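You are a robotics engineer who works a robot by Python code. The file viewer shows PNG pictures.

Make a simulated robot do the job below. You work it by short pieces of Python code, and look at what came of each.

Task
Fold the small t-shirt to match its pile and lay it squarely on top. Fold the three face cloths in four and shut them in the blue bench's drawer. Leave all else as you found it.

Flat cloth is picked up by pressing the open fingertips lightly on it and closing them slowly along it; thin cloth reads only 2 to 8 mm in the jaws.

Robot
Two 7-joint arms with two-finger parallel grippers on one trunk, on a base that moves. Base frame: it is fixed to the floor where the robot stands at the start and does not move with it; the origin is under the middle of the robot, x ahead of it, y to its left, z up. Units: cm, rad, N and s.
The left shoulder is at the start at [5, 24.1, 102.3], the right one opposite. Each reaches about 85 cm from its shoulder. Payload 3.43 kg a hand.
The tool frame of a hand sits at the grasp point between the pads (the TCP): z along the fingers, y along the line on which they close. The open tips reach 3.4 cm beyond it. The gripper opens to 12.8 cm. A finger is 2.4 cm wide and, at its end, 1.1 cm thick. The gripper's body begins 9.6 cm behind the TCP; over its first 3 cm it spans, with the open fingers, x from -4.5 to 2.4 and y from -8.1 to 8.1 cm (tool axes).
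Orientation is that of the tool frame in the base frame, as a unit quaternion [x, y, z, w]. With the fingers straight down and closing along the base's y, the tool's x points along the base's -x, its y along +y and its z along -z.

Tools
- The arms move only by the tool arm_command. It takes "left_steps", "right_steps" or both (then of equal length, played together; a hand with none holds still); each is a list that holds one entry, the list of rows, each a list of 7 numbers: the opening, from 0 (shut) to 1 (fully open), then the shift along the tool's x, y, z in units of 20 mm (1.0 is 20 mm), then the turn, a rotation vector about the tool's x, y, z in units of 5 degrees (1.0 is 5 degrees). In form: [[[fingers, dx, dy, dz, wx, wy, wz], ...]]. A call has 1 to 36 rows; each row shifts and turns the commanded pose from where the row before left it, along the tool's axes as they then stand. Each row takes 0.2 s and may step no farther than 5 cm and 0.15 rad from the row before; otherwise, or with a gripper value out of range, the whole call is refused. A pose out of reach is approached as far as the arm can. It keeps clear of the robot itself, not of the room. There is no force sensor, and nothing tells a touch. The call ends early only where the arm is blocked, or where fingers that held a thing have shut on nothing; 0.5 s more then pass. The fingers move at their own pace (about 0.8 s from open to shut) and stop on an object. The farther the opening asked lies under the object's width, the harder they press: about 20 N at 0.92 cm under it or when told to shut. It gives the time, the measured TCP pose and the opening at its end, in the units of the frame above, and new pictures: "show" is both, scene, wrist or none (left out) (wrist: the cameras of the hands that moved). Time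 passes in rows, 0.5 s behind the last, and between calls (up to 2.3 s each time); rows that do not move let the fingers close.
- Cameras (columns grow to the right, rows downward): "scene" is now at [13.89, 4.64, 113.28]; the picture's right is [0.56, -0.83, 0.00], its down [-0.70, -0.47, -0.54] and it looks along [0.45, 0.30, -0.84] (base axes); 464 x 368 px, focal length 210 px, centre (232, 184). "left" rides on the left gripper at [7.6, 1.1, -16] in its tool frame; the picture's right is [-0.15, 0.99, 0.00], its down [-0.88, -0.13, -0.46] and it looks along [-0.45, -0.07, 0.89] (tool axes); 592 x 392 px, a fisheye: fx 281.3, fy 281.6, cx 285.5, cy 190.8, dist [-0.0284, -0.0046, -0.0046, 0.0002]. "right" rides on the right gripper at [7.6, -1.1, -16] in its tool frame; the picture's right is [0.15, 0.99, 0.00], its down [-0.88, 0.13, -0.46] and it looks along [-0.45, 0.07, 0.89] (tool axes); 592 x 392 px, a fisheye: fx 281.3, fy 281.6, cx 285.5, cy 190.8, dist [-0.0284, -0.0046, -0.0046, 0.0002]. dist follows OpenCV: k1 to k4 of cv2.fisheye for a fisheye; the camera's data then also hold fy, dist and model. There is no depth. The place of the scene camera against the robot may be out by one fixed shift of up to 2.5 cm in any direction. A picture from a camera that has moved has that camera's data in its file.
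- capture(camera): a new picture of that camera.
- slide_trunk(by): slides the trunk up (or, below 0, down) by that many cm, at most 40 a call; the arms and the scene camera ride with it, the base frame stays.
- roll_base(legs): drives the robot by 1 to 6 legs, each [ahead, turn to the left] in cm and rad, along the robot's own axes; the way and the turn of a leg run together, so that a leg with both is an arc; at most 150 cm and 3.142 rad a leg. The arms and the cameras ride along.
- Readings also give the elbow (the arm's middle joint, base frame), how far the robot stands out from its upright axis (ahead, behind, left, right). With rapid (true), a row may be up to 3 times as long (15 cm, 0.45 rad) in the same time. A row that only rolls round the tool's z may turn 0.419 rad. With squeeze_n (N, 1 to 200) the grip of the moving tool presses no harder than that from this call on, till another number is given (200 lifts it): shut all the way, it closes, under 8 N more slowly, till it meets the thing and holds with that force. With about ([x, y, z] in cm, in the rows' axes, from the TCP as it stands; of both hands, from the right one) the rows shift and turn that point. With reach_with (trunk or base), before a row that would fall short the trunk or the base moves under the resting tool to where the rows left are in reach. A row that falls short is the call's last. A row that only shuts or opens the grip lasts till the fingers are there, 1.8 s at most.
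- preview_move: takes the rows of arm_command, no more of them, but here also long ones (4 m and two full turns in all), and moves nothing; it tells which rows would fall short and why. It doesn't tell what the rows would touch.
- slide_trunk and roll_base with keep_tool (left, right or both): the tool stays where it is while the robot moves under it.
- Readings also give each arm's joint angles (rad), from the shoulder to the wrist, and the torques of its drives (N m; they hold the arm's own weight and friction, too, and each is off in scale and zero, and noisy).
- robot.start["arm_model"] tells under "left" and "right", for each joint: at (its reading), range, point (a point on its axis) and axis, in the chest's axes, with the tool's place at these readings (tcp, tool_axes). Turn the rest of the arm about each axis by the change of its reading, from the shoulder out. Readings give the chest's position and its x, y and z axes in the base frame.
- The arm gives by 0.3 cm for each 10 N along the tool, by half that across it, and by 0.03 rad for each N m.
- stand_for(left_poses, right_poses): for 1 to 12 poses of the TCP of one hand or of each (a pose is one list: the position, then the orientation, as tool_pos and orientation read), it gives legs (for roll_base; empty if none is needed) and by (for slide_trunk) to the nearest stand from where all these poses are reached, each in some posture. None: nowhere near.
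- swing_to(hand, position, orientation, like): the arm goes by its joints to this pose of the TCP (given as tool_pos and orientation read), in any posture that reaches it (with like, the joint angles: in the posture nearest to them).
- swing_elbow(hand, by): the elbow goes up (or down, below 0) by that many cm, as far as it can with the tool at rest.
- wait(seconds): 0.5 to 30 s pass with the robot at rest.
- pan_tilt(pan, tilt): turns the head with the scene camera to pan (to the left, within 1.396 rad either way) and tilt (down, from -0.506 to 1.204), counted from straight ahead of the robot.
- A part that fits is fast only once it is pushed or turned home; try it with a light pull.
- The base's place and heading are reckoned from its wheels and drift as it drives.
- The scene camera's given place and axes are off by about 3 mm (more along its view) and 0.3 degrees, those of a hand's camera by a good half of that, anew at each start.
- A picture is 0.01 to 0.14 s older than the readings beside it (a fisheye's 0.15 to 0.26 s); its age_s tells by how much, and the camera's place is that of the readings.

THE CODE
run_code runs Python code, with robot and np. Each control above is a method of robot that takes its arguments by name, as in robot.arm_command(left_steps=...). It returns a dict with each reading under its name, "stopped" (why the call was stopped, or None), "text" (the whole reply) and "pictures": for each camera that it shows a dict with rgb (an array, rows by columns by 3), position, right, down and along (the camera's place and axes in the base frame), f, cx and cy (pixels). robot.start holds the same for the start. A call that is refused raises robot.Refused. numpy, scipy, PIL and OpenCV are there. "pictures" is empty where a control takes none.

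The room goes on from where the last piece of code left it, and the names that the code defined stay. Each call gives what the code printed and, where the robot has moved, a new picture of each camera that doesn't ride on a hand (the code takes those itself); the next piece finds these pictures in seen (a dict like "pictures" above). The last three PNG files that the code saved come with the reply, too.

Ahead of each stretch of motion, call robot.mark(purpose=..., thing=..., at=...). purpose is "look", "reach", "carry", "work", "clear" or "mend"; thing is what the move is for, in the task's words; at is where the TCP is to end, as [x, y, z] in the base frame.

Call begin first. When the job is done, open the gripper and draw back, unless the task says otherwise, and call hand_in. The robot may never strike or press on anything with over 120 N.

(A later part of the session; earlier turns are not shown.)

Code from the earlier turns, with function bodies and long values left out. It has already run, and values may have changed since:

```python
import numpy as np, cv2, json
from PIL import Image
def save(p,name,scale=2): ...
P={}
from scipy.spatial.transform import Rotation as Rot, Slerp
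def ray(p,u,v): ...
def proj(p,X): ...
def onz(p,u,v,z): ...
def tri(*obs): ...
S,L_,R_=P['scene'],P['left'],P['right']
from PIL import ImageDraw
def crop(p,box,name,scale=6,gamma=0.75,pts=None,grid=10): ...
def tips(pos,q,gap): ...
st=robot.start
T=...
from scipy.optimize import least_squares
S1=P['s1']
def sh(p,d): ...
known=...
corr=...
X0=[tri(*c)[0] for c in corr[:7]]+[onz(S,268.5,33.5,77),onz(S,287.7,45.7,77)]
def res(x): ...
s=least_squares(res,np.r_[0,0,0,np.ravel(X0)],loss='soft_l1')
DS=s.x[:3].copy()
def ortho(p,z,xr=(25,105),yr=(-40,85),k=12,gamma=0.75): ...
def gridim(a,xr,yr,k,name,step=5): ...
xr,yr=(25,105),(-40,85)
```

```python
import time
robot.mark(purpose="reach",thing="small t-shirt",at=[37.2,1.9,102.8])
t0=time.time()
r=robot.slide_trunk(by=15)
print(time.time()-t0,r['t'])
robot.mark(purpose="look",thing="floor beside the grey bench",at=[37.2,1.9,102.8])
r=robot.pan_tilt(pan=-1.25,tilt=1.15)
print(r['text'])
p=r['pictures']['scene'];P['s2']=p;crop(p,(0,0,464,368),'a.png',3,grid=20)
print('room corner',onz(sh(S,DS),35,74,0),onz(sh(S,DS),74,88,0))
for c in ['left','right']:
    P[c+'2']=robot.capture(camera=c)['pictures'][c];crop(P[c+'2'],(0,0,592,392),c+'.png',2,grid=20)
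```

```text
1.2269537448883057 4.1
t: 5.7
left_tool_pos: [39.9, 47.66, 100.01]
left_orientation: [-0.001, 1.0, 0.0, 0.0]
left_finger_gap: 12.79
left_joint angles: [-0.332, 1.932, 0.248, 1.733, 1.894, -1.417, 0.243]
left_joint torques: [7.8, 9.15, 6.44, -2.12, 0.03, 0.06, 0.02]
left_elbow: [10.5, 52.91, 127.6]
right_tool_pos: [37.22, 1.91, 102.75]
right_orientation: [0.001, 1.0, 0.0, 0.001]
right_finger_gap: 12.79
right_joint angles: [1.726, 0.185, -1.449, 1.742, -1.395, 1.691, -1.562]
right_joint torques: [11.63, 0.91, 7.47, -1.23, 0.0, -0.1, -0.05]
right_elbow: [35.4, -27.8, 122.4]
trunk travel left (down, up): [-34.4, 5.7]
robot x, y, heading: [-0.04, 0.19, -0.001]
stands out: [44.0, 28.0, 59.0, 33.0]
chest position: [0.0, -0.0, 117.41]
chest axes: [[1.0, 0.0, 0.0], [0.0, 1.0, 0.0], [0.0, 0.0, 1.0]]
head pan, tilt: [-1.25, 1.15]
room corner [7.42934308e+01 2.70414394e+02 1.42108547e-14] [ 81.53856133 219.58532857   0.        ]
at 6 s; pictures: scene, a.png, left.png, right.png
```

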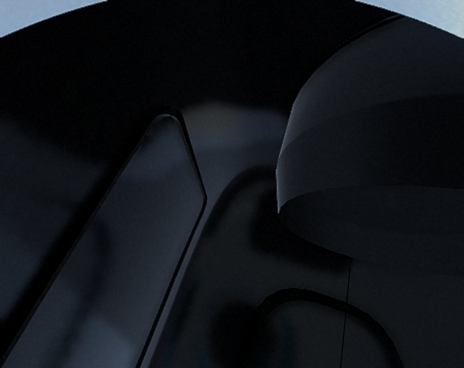

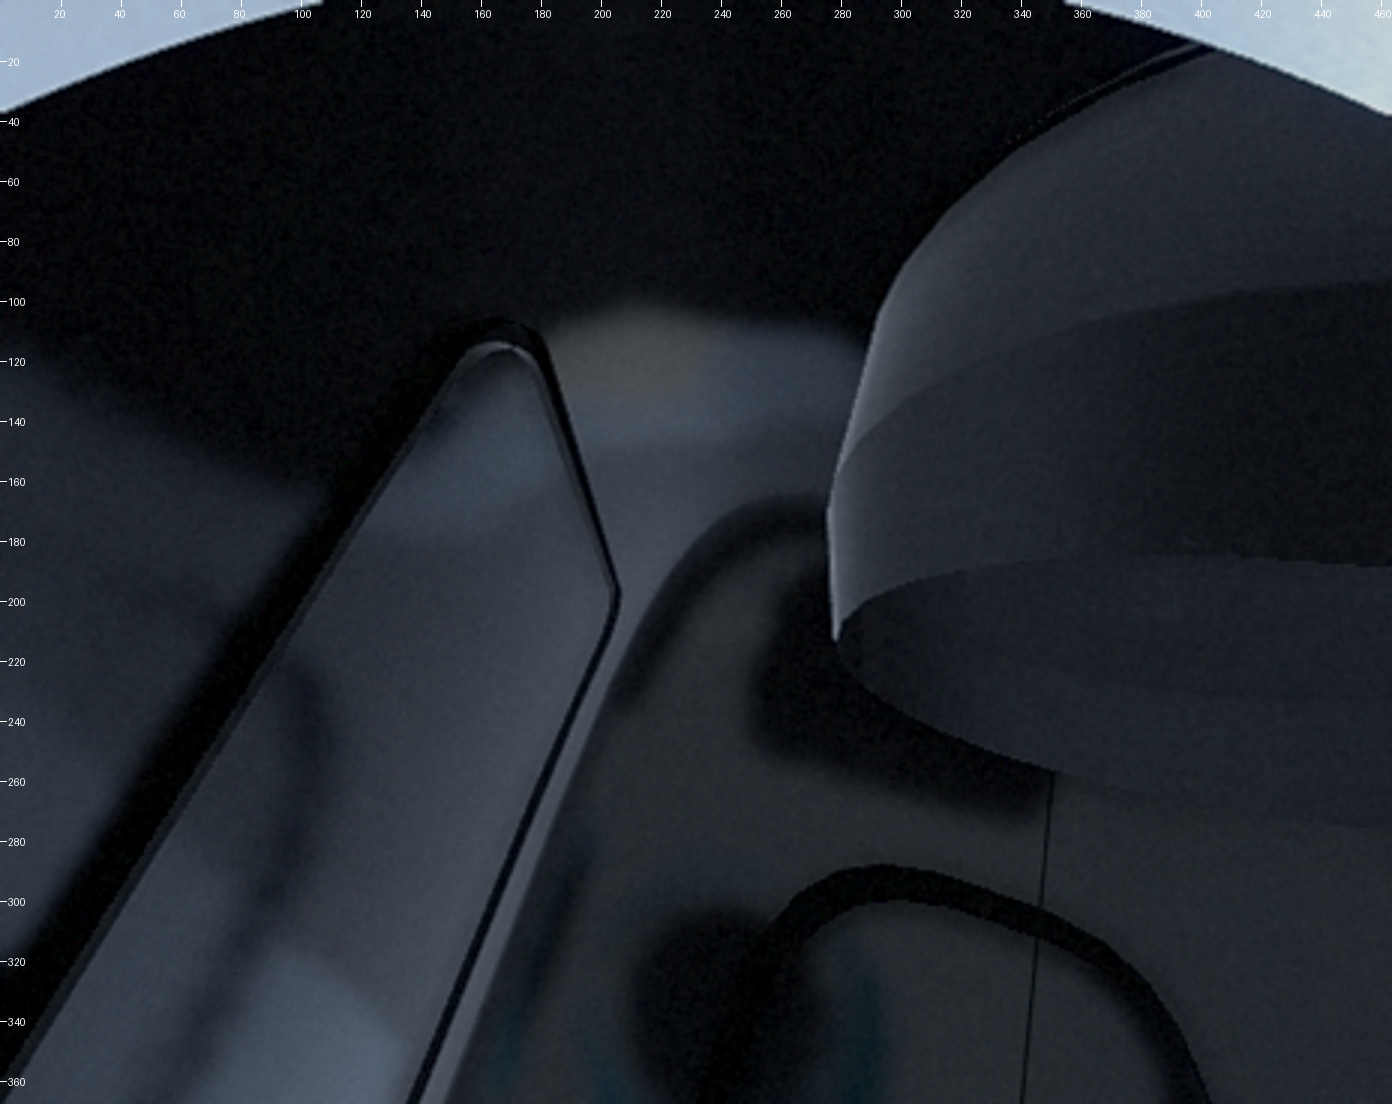

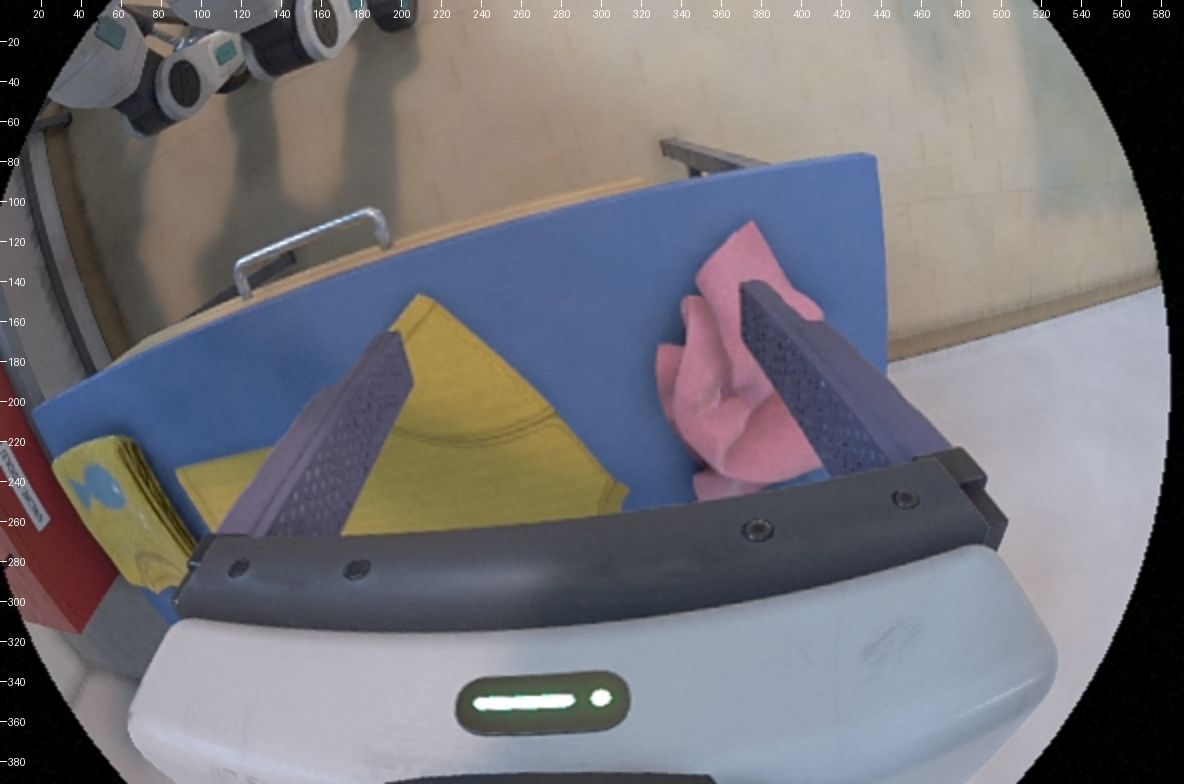

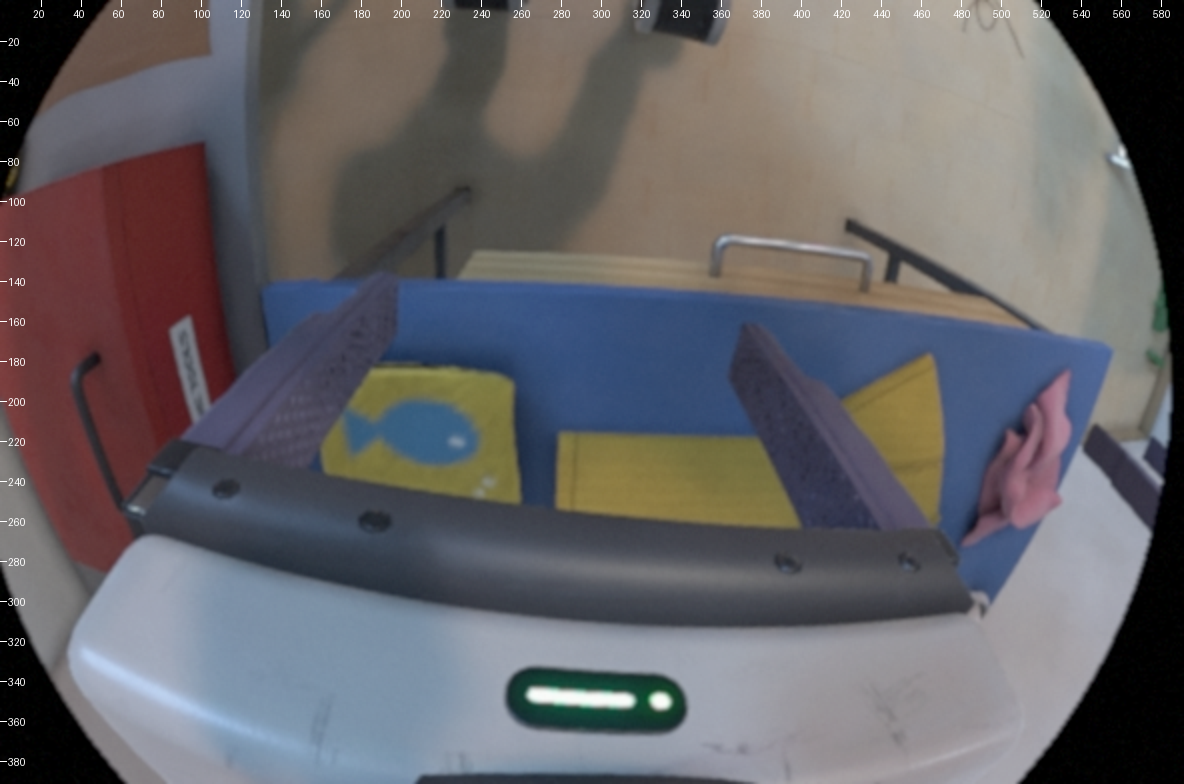

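```python
L2,R2=P['left2'],P['right2']
print('knee L start',tri((L_,128,35),(R_,348,15),(sh(S,DS),205,305)))
print('knee L now',tri((L2,143,22),(R2,340,10)))
print('knee R start',tri((L_,52,65),(R_,235,0),(sh(S,DS),272,358)))
print('knee R now',tri((L2,74,52),(R2,240,-5)))
print('left foot',onz(L2,197,12,2))
print('grey leg foot',onz(L2,34,58,0))
print('grey edge',[onz(R2,u,v,76).round(1) for u,v in [(130,2),(127,60),(130,130)]])
print('toolbox front bottom',tri((R2,101,71),(R_,44,86),(sh(S1,DS),336.5,246.5)))
print('toolbox front top',tri((R2,51,83),(sh(S1,DS),362,206)))
print('toolbox handle',tri((R2,47,180),(sh(S1,DS),321.5,149)))
print('FL',tri((L_,502,94.5),(L2,437,77),(R2,555.5,173)))
print('FR',tri((R_,81.5,183.5),(R2,131,144),(L2,16.5,205)))
print('sleeve',tri((L2,209,146),(R2,465,176),(R_,512.5,220)))
print('hem near',tri((L2,87.5,234),(R2,278.5,215),(L_,52,281)))
print('pile corner',tri((L2,57,218),(R2,256,189)))
crop(L2,(0,0,240,320),'a.png',4,grid=20);crop(R2,(140,160,300,270),'b.png',8);crop(L_,(0,240,100,360),'c.png',8)
```

```text
knee L start (array([15.96, 13.28, 38.34]), [1.04, 0.55, 1.57])
knee L now (array([13.1 , 12.76, 43.78]), [0.56, 0.56])
knee R start (array([16.15, -9.8 , 44.45]), [0.62, 2.36, 2.2])
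knee R now (array([ 12.7 , -13.1 ,  45.49]), [0.9, 0.9])
left foot [ 4.9425901  16.83596464  2.        ]
grey leg foot [-14.01240078 -89.47013959   0.        ]
grey edge [array([ 20.7, -26.3,  76. ]), array([ 31.1, -25.5,  76. ]), array([ 43.5, -24.6,  76. ])]
toolbox front bottom (array([ 32.85, -30.85,  76.36]), [0.12, 0.07, 0.06])
toolbox front top (array([ 32.74, -30.63,  89.44]), [0.37, 0.37])
toolbox handle (array([ 47.45, -33.55,  90.33]), [0.18, 0.18])
FL (array([36.08, 71.18, 77.33]), [0.24, 0.19, 0.38])
FR (array([ 45.81, -23.82,  77.15]), [0.12, 0.18, 0.07])
sleeve (array([42.4 , 36.23, 78.46]), [0.14, 0.16, 0.07])
hem near (array([55.53,  3.33, 77.84]), [0.12, 0.32, 0.24])
pile corner (array([49.36, -0.88, 80.79]), [0.11, 0.11])
at 6 s; pictures: a.png, b.png, c.png
```

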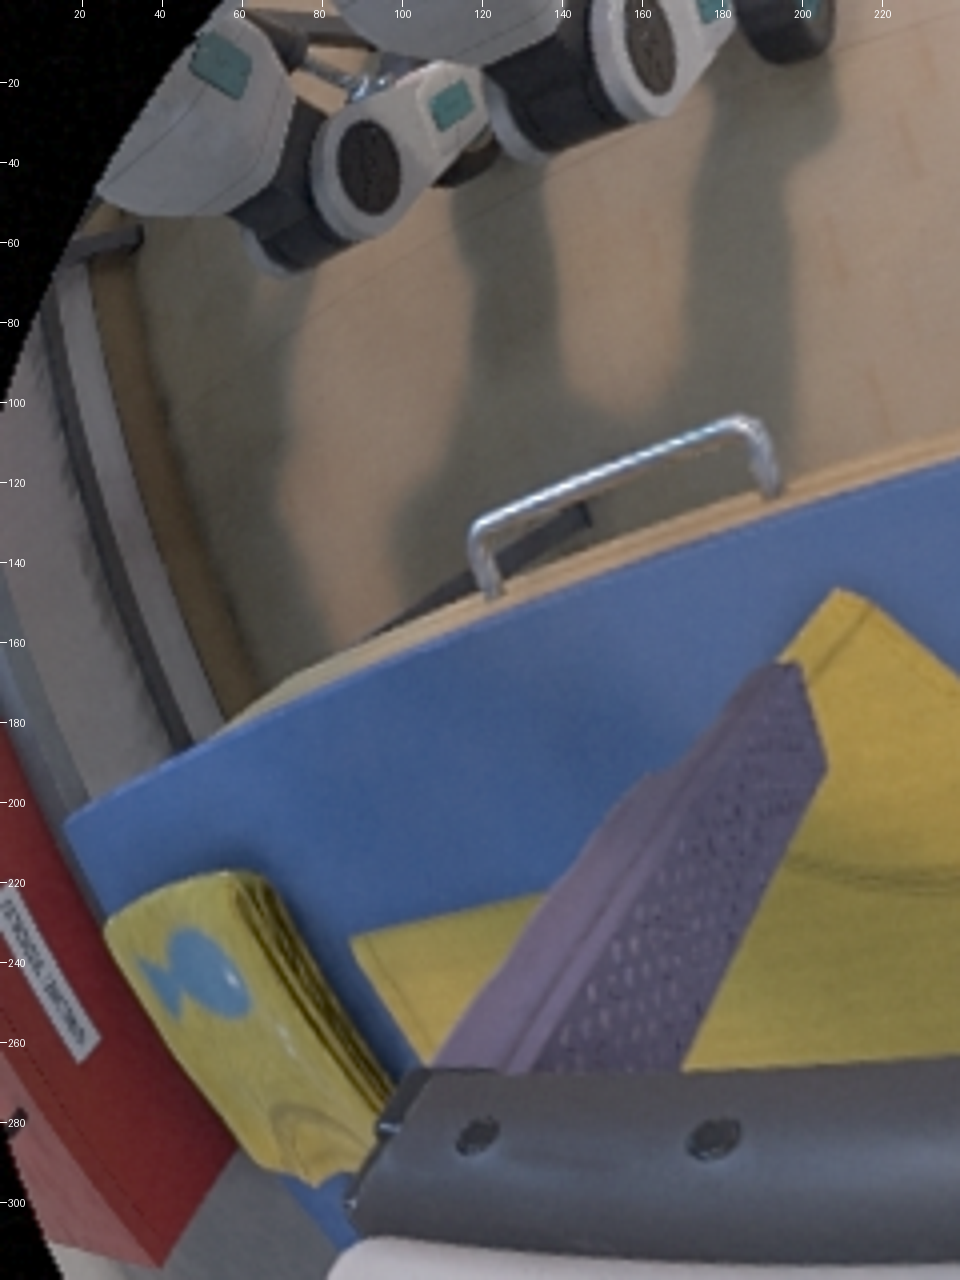

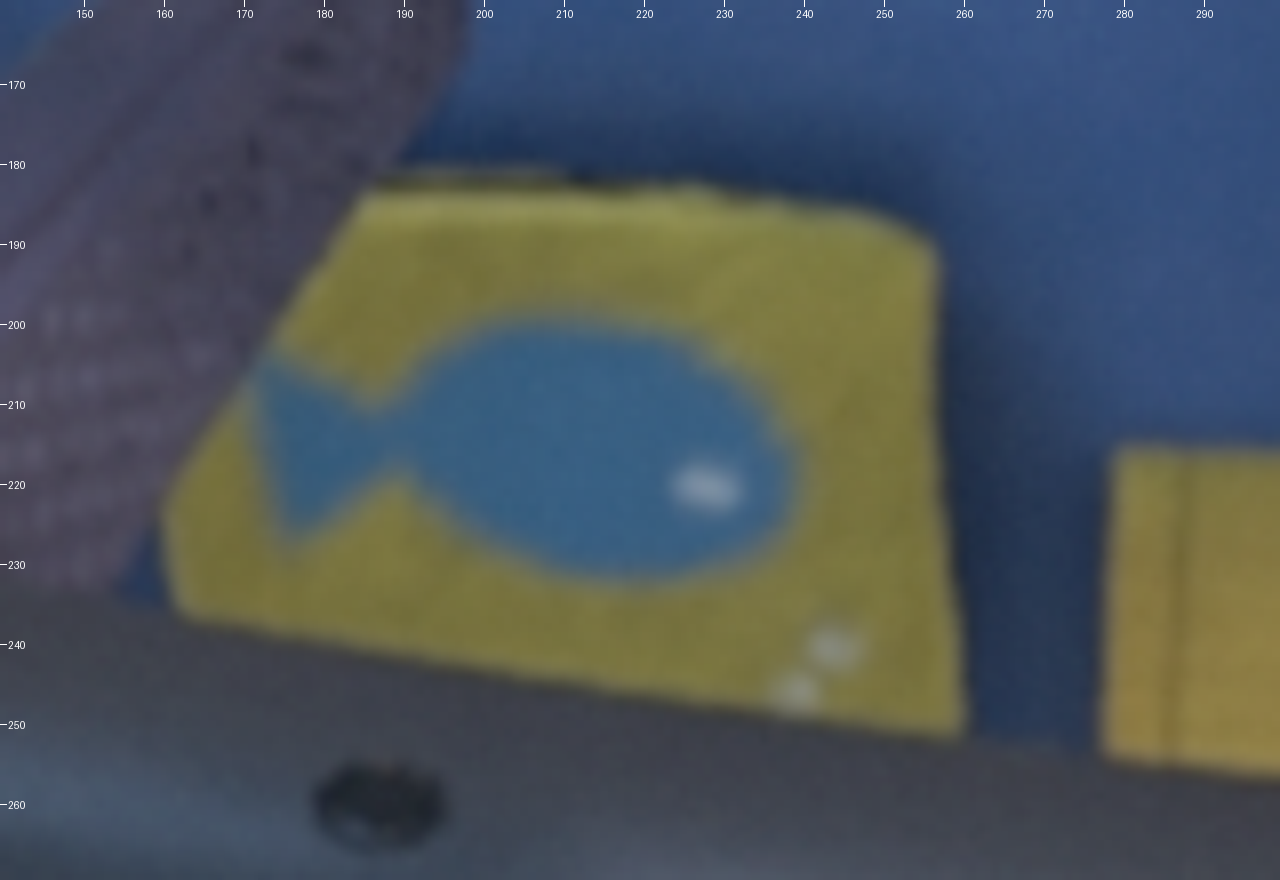

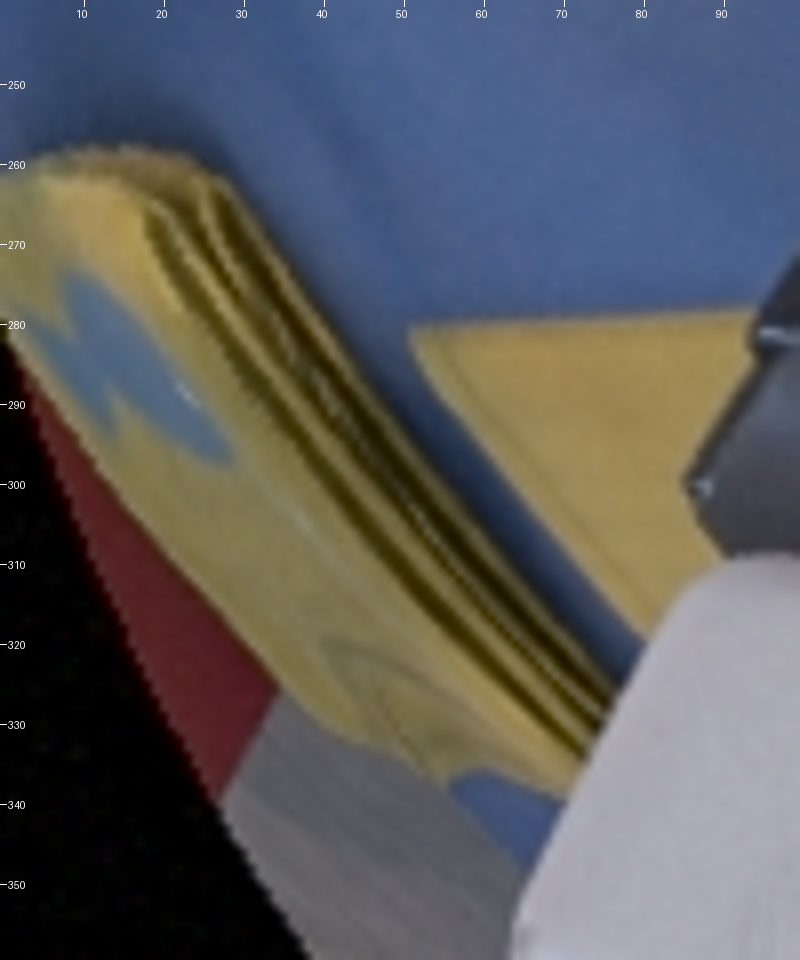

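```python
lib=r'''
import numpy as np
from scipy.spatial.transform import Rotation as Rot, Slerp
TF=dict(o=np.array([40.95,23.68]),h=np.radians(5.85))   # bench frame: u into bench, v to the left
ZT=77.6
def t2b(p):
    p=np.array(p,float);c,s=np.cos(TF['h']),np.sin(TF['h']);q=p.copy()
    q[...,0]=TF['o'][0]+c*p[...,0]-s*p[...,1];q[...,1]=TF['o'][1]+s*p[...,0]+c*p[...,1];return q
def b2t(p):
    p=np.array(p,float);c,s=np.cos(TF['h']),np.sin(TF['h']);q=p.copy()
    dx=p[...,0]-TF['o'][0];dy=p[...,1]-TF['o'][1]
    q[...,0]=c*dx+s*dy;q[...,1]=-s*dx+c*dy;return q
R0=Rot.from_quat([0,1,0,0])
def ori(yaw=0,pitch=0,roll=0):
    # yaw: about z from bench frame (deg); pitch>0: fingers point along the yawed +u; roll>0: fingers point to yawed +v
    return Rot.from_euler('z',TF['h']+np.radians(yaw))*Rot.from_euler('x',np.radians(roll))*Rot.from_euler('y',-np.radians(pitch))*R0
ST={}
def upd(r):
    for k,v in r.items():
        if k not in('pictures','text'):ST[k]=v
    return r
def cur(h): return np.array(ST[h+'_tool_pos'],float),Rot.from_quat(ST[h+'_orientation'])
def fix(p):
    if 'model' in p or p.get('fixed'):return p
    q=dict(p);hd=ST['robot x, y, heading'][2]
    q['position']=np.array(p['position'])+Rot.from_euler('z',hd).apply(DS);q['fixed']=True;return q
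def cap(c): return fix(robot.capture(camera=c)['pictures'][c])
def tortho(p,z,ur,vr,k,gamma=0.75):
    us=np.arange(ur[1],ur[0],-1/k);vs=np.arange(vr[1],vr[0],-1/k)
    V,U=np.meshgrid(vs,us);W=t2b(np.stack([U,V,np.full_like(U,z)],-1))
    uv=proj(p,W).astype(np.float32)
    a=(255*(np.asarray(p['rgb'])/255.)**gamma).astype(np.uint8)
    return cv2.remap(a,uv[...,0],uv[...,1],cv2.INTER_CUBIC)
def top(p,name,z=None,ur=(-8,64),vr=(-54,54),k=13,step=5,gamma=0.75):
    return gridim(tortho(p,ZT if z is None else z,ur,vr,k,gamma),ur,vr,k,name,step)
def tz(p,u,v,z=None): return b2t(onz(p,u,v,ZT if z is None else z)).round(2)
def ttri(*o):
    X,e=tri(*o);return b2t(X).round(2),e
'''
open('lib1.py','w').write(lib);exec(lib)
upd(r)
def sim_legs(x,legs):
    x=np.array(x,float)
    for a,t in legs:
        if abs(t)<1e-6:x[:2]+=a*np.array([np.cos(x[2]),np.sin(x[2])])
        else:
            R=a/t;x[:2]+=R*np.array([np.sin(x[2]+t)-np.sin(x[2]),-np.cos(x[2]+t)+np.cos(x[2])]);x[2]+=t
    return x
x0=ST['robot x, y, heading'];tg=np.r_[t2b([-26,-6]),TF['h']]
f=lambda z:[[8*z[0],z[0]],[z[1],0],[5*z[2],-z[2]]]
s=least_squares(lambda z:(sim_legs(x0,f(z))-tg)*[1,1,50],[.9,10,.8]);legs=[[round(float(a),2),round(float(b),3)] for a,b in f(s.x)]
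print(legs,tg)
robot.mark(purpose="reach",thing="small t-shirt",at=[52,20,102.8])
upd(robot.pan_tilt(pan=0.1,tilt=0.85))
r=upd(robot.roll_base(legs=legs));print(r['text'])
S3=fix(r['pictures']['scene']);L3=cap('left');R3=cap('right')
top(S3,'a.png');crop(L3,(0,0,592,392),'b.png',2,grid=20);crop(R3,(0,0,592,392),'c.png',2,grid=20)
```

```text
[[8.29, 1.037], [9.91, 0.0], [4.67, -0.933]] [15.69695105 15.0612113   0.10210176]
t: 13.9
left_tool_pos: [49.08, 67.74, 100.04]
left_orientation: [-0.06, 0.998, 0.0, 0.0]
left_finger_gap: 12.79
left_joint angles: [-0.332, 1.932, 0.248, 1.733, 1.894, -1.419, 0.243]
left_joint torques: [8.32, 8.97, 6.96, -2.42, 0.1, 0.07, 0.0]
left_elbow: [19.3, 69.5, 127.6]
right_tool_pos: [51.87, 21.99, 102.74]
right_orientation: [-0.058, 0.998, 0.0, 0.0]
right_finger_gap: 12.79
right_joint angles: [1.724, 0.185, -1.449, 1.742, -1.396, 1.691, -1.564]
right_joint torques: [12.33, 0.53, 6.69, -1.78, 0.03, 0.02, -0.01]
right_elbow: [53.6, -7.8, 122.4]
trunk travel left (down, up): [-34.5, 5.6]
robot x, y, heading: [14.81, 15.42, 0.12]
stands out: [44.0, 28.0, 59.0, 33.0]
chest position: [15.13, 15.68, 117.41]
chest axes: [[0.9929, 0.1186, 0.0001], [-0.1186, 0.9929, -0.0003], [-0.0002, 0.0003, 1.0]]
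head pan, tilt: [0.101, 0.85]
at 14 s; pictures: scene, a.png, b.png, c.png
```

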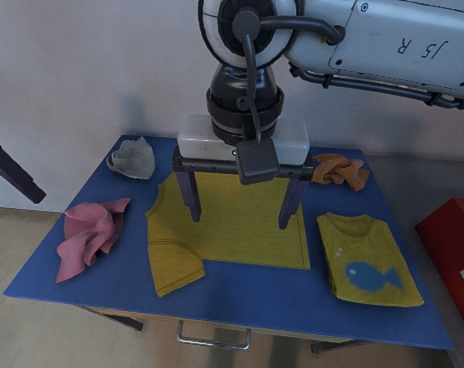

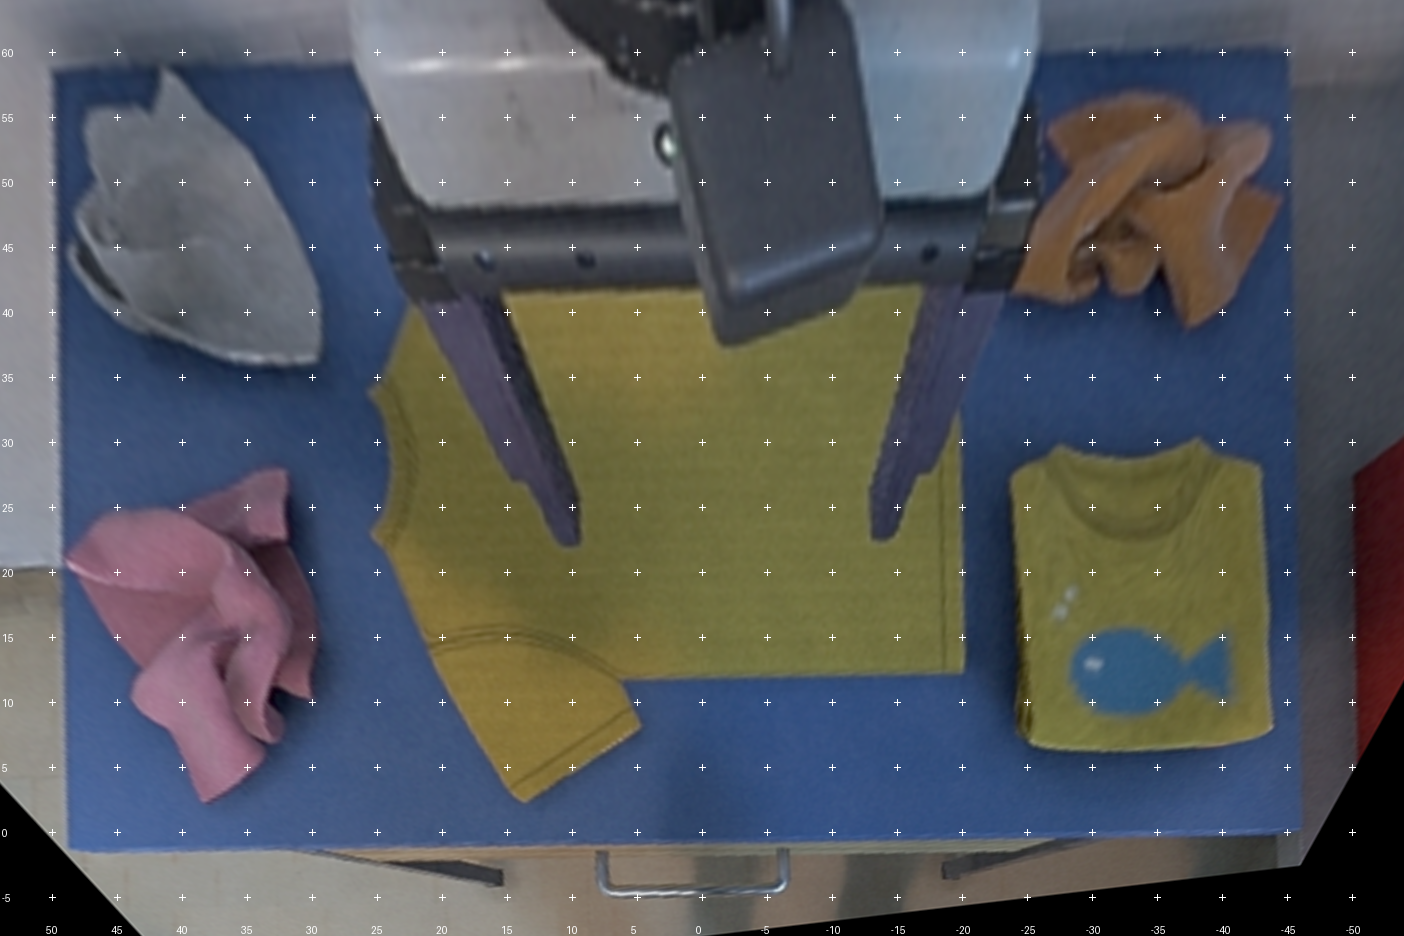

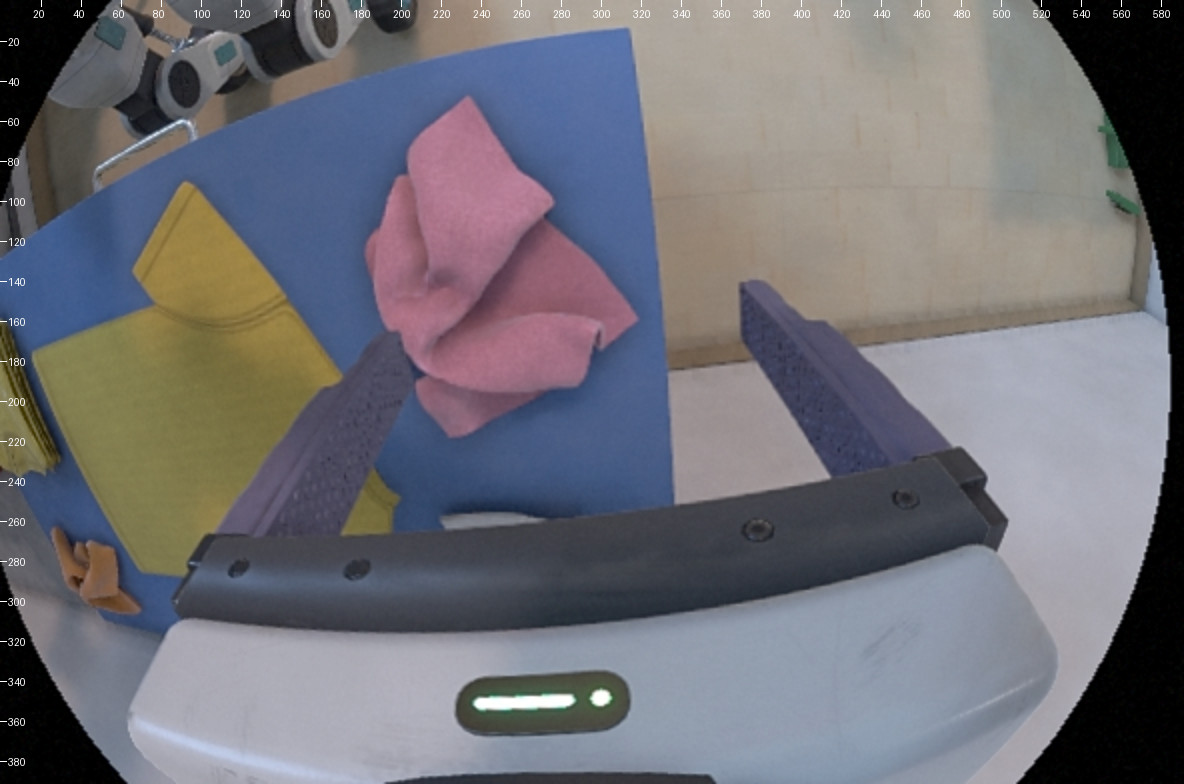

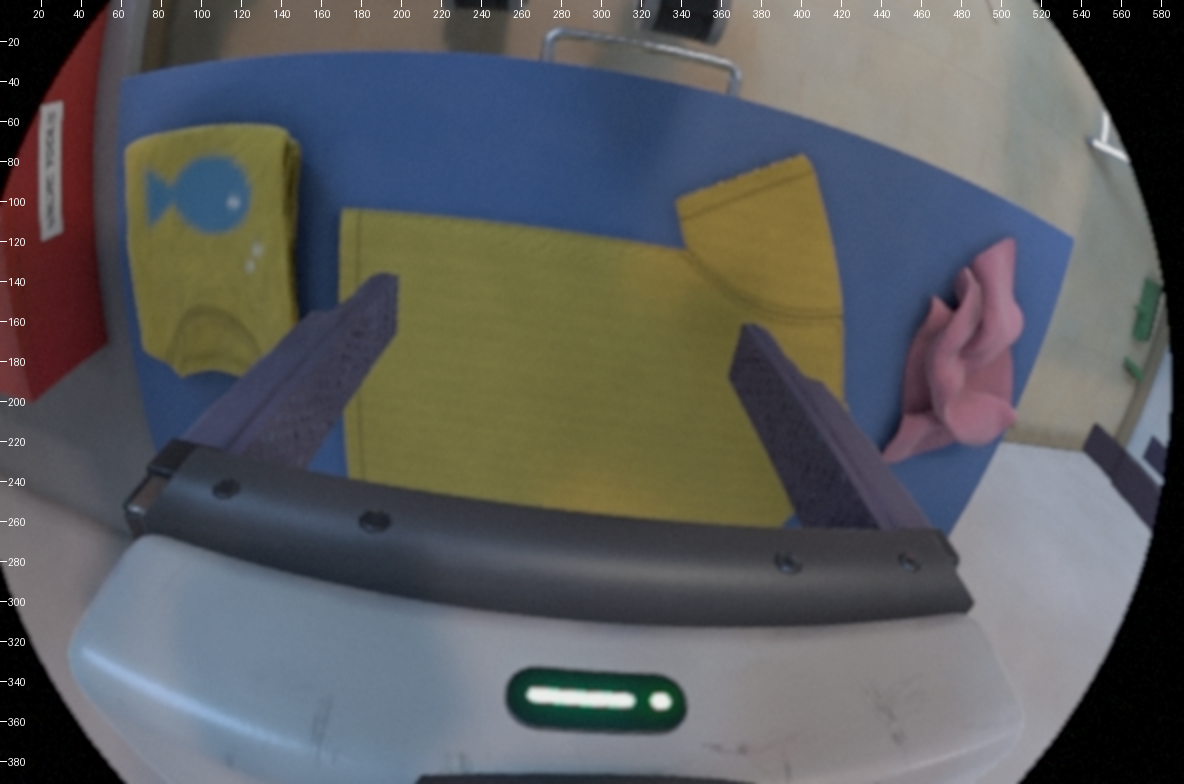

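```python
crop(S3,(0,120,464,368),'a.png',4,grid=10)
crop(L3,(0,0,350,320),'b.png',4,grid=10)
crop(R3,(50,10,545,260),'c.png',4,grid=10)
```

```text
at 14 s; pictures: a.png, b.png, c.png
```

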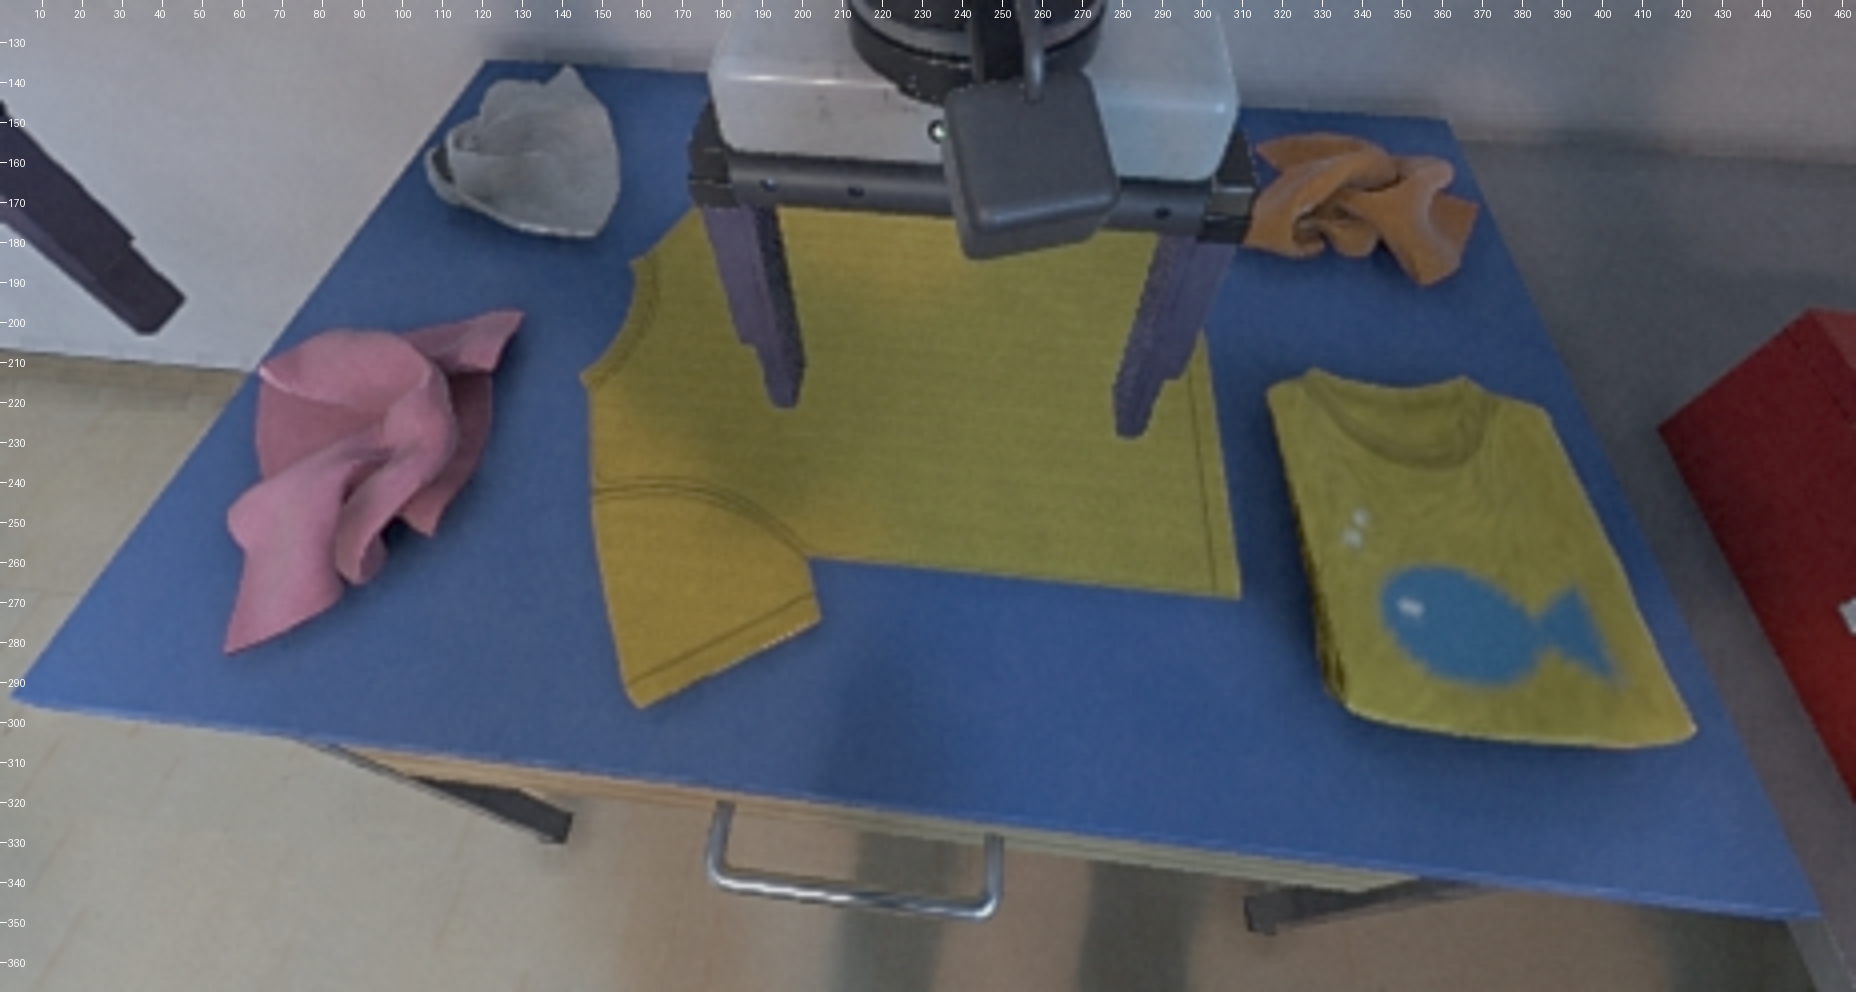

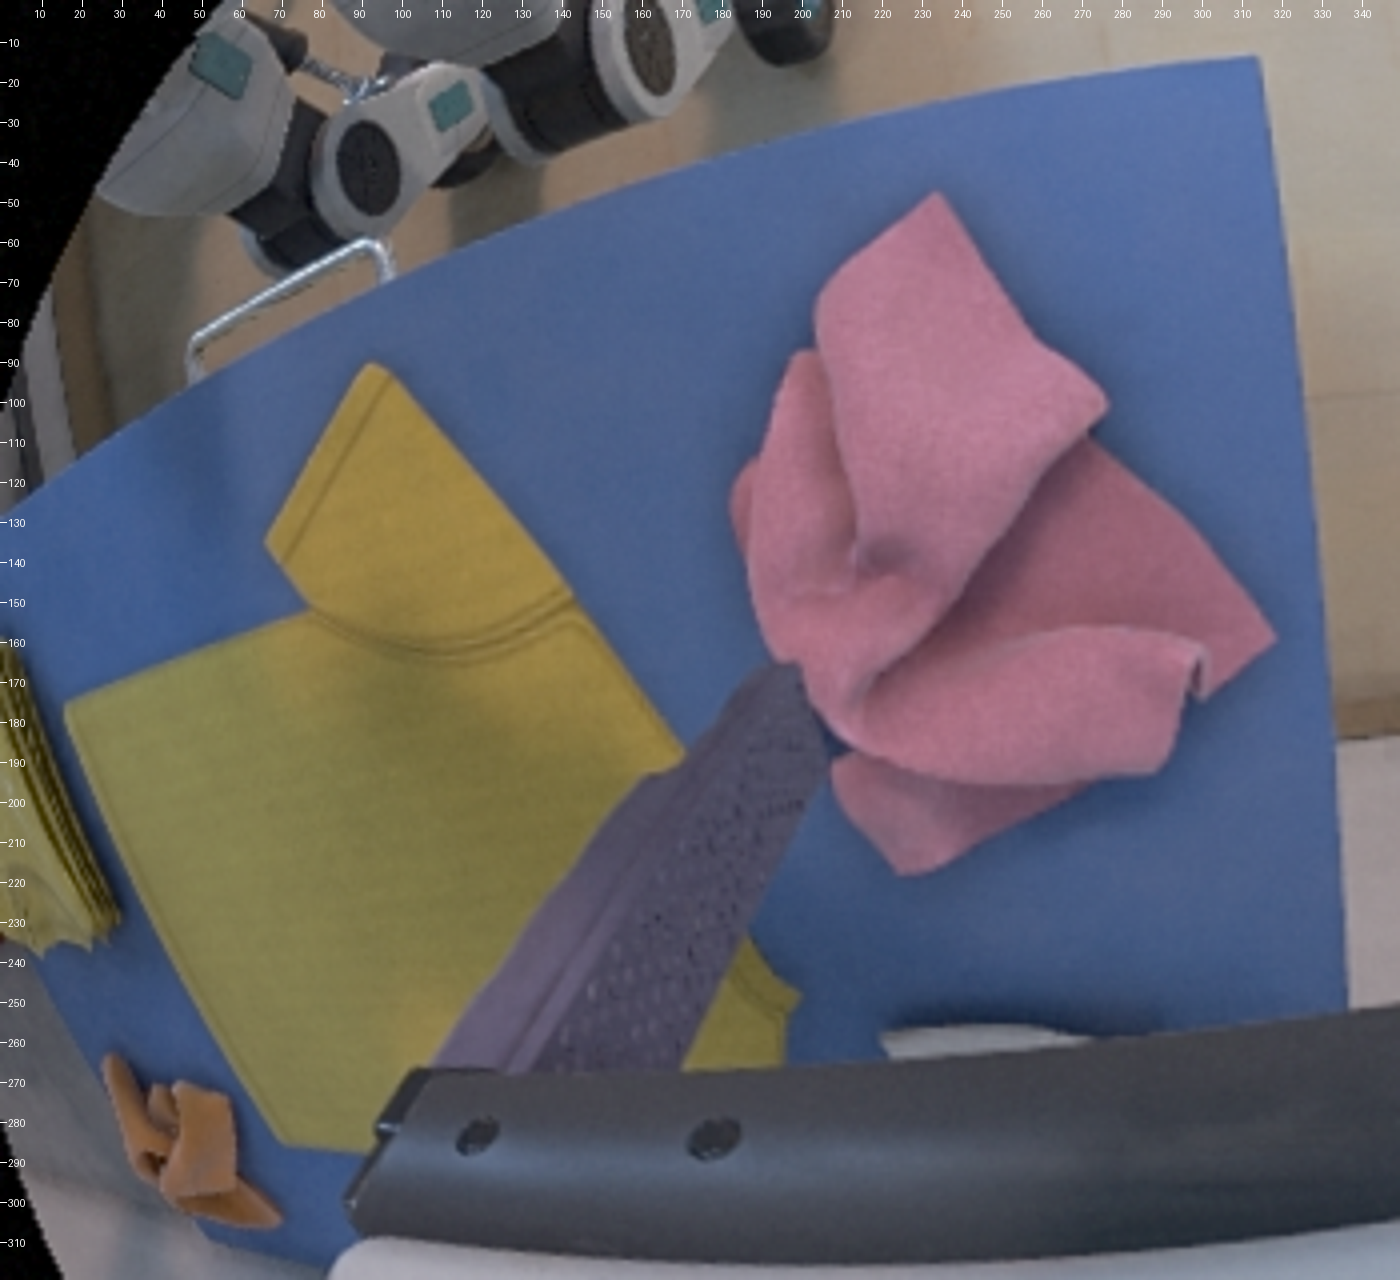

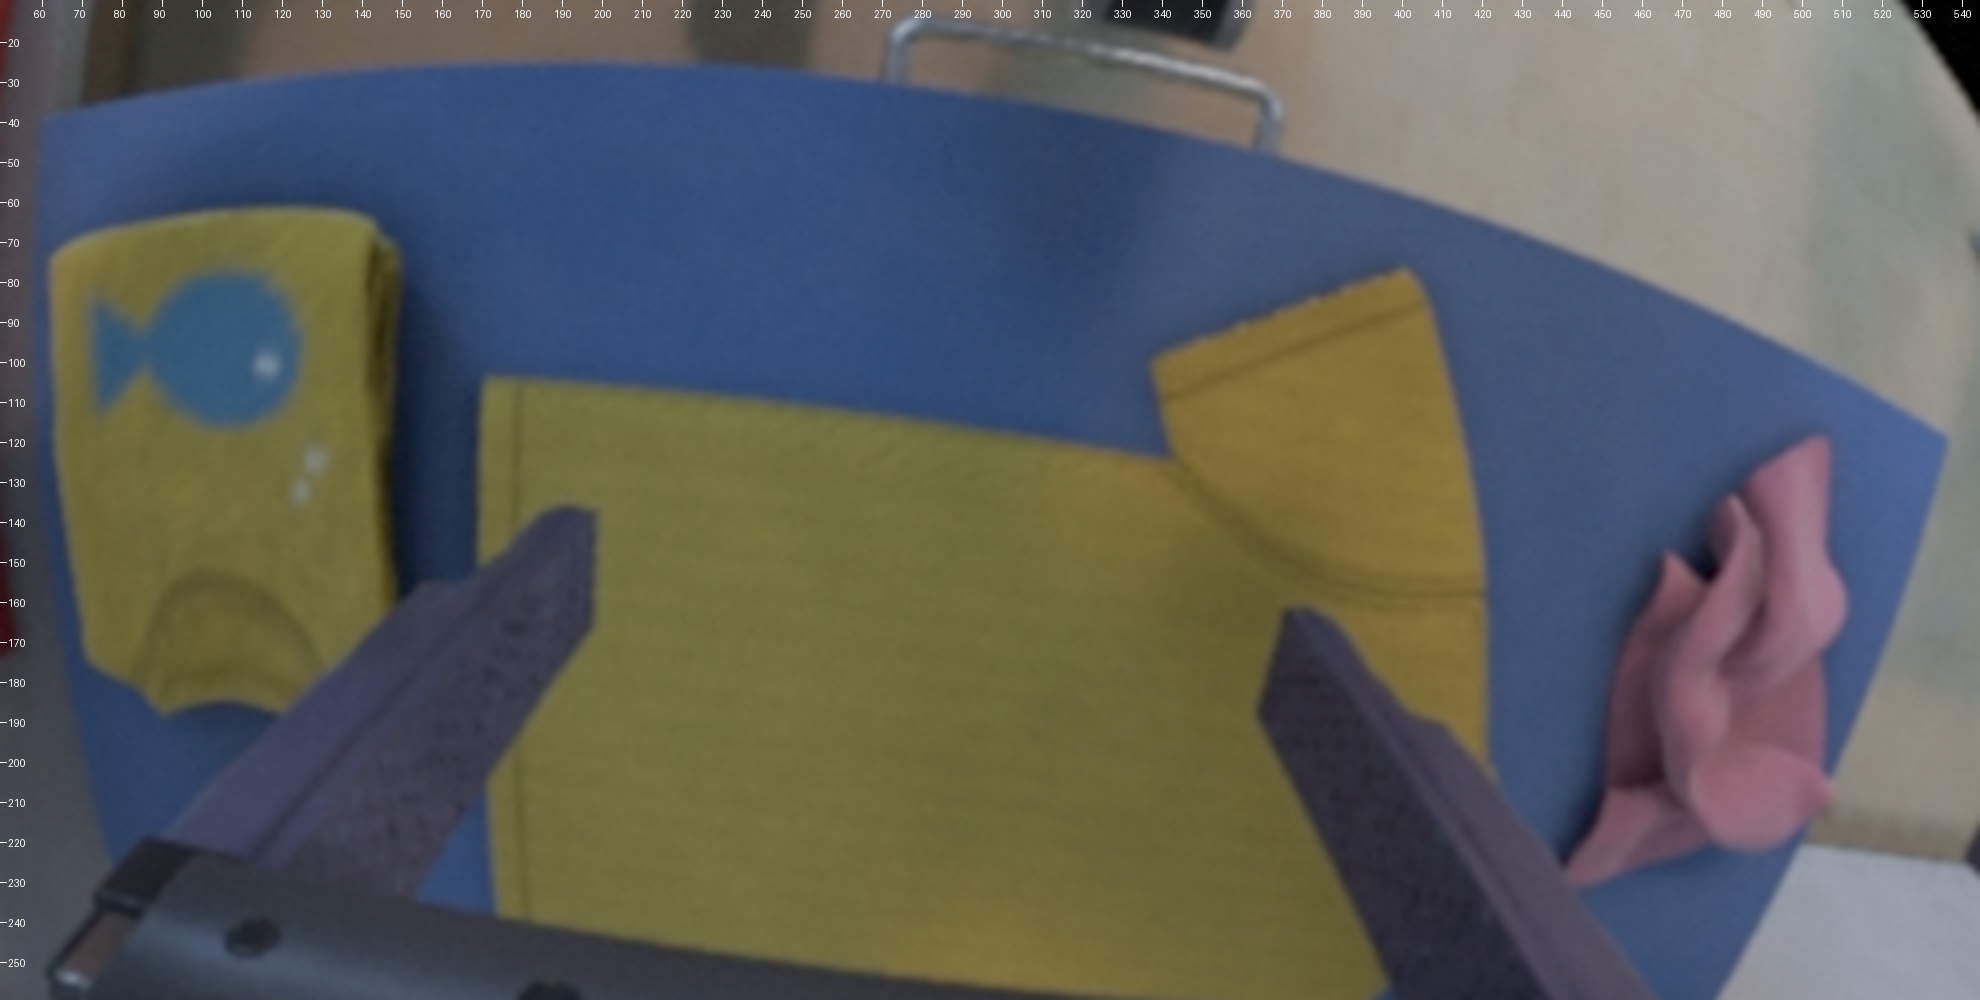

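```python
s_=lambda X,Y:(S3,X/4-.5,Y/4+120-.5)
l_=lambda X,Y:(L3,X/4-.5,Y/4-.5)
r_=lambda X,Y:(R3,X/4+50-.5,Y/4+10-.5)
C={'FL':[s_(9,699),l_(1259,55),r_(1949,436)],'FR':[s_(1822,911),r_(41,119)],
'hemN':[s_(1242,599),l_(64,708),r_(484,375)],'armpit':[s_(808,557),l_(312,609),r_(1171,458)],
'cuff1':[s_(822,618),l_(264,543),r_(1150,359)],'cuff2':[s_(639,710),l_(372,360),r_(1407,266)],
'pinktip':[s_(224,655),l_(938,190),r_(1822,433)],'pink2':[s_(524,312),l_(905,876),r_(1561,884)],
'collarF':[s_(630,261),l_(803,996)],'eye':[s_(1410,606),r_(266,364)],'bub1':[s_(1352,540),r_(315,459)],'bub2':[s_(1360,517),r_(300,492)],
'pcolR':[s_(1467,375),r_(162,716)],'pshR':[s_(1547,409),r_(86,659)],'seam':[s_(592,495),l_(570,592),r_(1485,590)]}
for k,c in C.items():print(k,ttri(*c),ttri(*c[1:]) if len(c)==3 else '')
def adj(p,d,w):
    q=dict(p);q['position']=np.array(p['position'])+d;R=Rot.from_rotvec(w)
    for k in('right','down','along'):q[k]=R.apply(p[k])
    return q
names=list(C);X0=[tri(*C[k])[0] for k in names]
Rp,RR=cur('right');Lp,LR=cur('left')
kn=[(s_(786,407),Rp+RR.apply([1.1,6.92,3.3])),(s_(1131,438),Rp+RR.apply([1.1,-6.92,3.3]))]
def res(x):
    cams={id(S3):adj(S3,x[0:3],x[3:6]),id(L3):adj(L3,x[6:9],x[9:12]),id(R3):adj(R3,x[12:15],x[15:18])}
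    o=list(x[0:3]/.5)+list(x[3:6]/.004)+list(x[6:9]/.12)+list(x[9:12]/.002)+list(x[12:15]/.12)+list(x[15:18]/.002)
    for i,k in enumerate(names):
        for p,u,v in C[k]:o+=list((proj(cams[id(p)],x[18+3*i:21+3*i])-[u,v])/.5)
    for (p,u,v),X in kn:o+=list((proj(cams[id(p)],X)-[u,v])/1.)
    return np.array(o)
s=least_squares(res,np.r_[np.zeros(18),np.ravel(X0)],loss='soft_l1')
print(s.x[:18].reshape(6,3).round(4));XX=dict(zip(names,s.x[18:].reshape(-1,3)))
for k in names:print(k,b2t(XX[k]).round(2))
print(np.abs(res(s.x)).max())
```

```text
FL (array([-1.29, 48.67, 77.65]), [0.09, 0.28, 0.19]) (array([-1.24, 48.65, 77.69]), [0.23, 0.23])
FR (array([-5.000e-02, -4.364e+01,  8.061e+01]), [0.01, 0.01]) 
hemN (array([ 11.93, -20.08,  78.47]), [0.21, 0.31, 0.39]) (array([ 11.97, -20.43,  78.23]), [0.31, 0.31])
armpit (array([11.48,  6.  , 78.16]), [0.14, 0.21, 0.28]) (array([11.49,  5.89, 78.05]), [0.23, 0.23])
cuff1 (array([ 7.88,  4.36, 78.5 ]), [0.16, 0.14, 0.25]) (array([ 7.86,  4.23, 78.37]), [0.17, 0.17])
cuff2 (array([ 2.07, 13.41, 78.12]), [0.12, 0.21, 0.27]) (array([ 2.05, 13.33, 78.02]), [0.22, 0.22])
pinktip (array([ 2.07, 37.63, 78.15]), [0.24, 0.22, 0.27]) (array([ 2.07, 37.55, 77.93]), [0.2, 0.2])
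pink2 (array([27.56, 31.4 , 78.29]), [0.18, 0.24, 0.21]) (array([27.67, 31.33, 78.19]), [0.2, 0.2])
collarF (array([33.24, 25.22, 78.59]), [0.08, 0.08]) 
eye (array([ 10.34, -26.62,  84.4 ]), [0.08, 0.08]) 
bub1 (array([ 13.68, -24.45,  84.34]), [0.12, 0.12]) 
bub2 (array([ 14.82, -24.9 ,  84.8 ]), [0.07, 0.07]) 
pcolR (array([ 25.79, -34.11,  83.8 ]), [0.08, 0.08]) 
pshR (array([ 23.11, -37.53,  84.76]), [0.07, 0.07]) 
seam (array([13.73, 20.58, 78.38]), [0.14, 0.02, 0.14]) (array([13.75, 20.5 , 78.27]), [0.03, 0.03])
[[ 2.110e-02 -1.031e-01  1.305e-01]
 [-1.400e-03  9.000e-04 -3.600e-03]
 [-8.560e-02 -9.200e-03  3.000e-02]
 [-1.000e-04  9.000e-04 -6.000e-04]
 [ 1.865e-01  1.189e-01 -1.650e-02]
 [ 4.000e-04 -1.900e-03  5.000e-04]]
FL [-1.16 48.65 77.64]
FR [  0.08 -45.6   78.62]
hemN [ 11.93 -20.19  78.43]
armpit [11.52  5.95 78.19]
cuff1 [ 7.93  4.31 78.5 ]
cuff2 [ 2.12 13.38 78.13]
pinktip [ 2.15 37.59 78.17]
pink2 [27.68 31.32 78.29]
collarF [33.41 25.04 78.33]
eye [ 11.1  -27.98  82.27]
bub1 [ 14.74 -25.83  81.96]
bub2 [ 15.97 -26.35  82.38]
pcolR [ 27.93 -36.5   80.85]
pshR [ 24.85 -39.91  82.2 ]
seam [13.81 20.51 78.4 ]
2.4091369138266714
at 14 s; pictures: none, as the robot has not moved
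```

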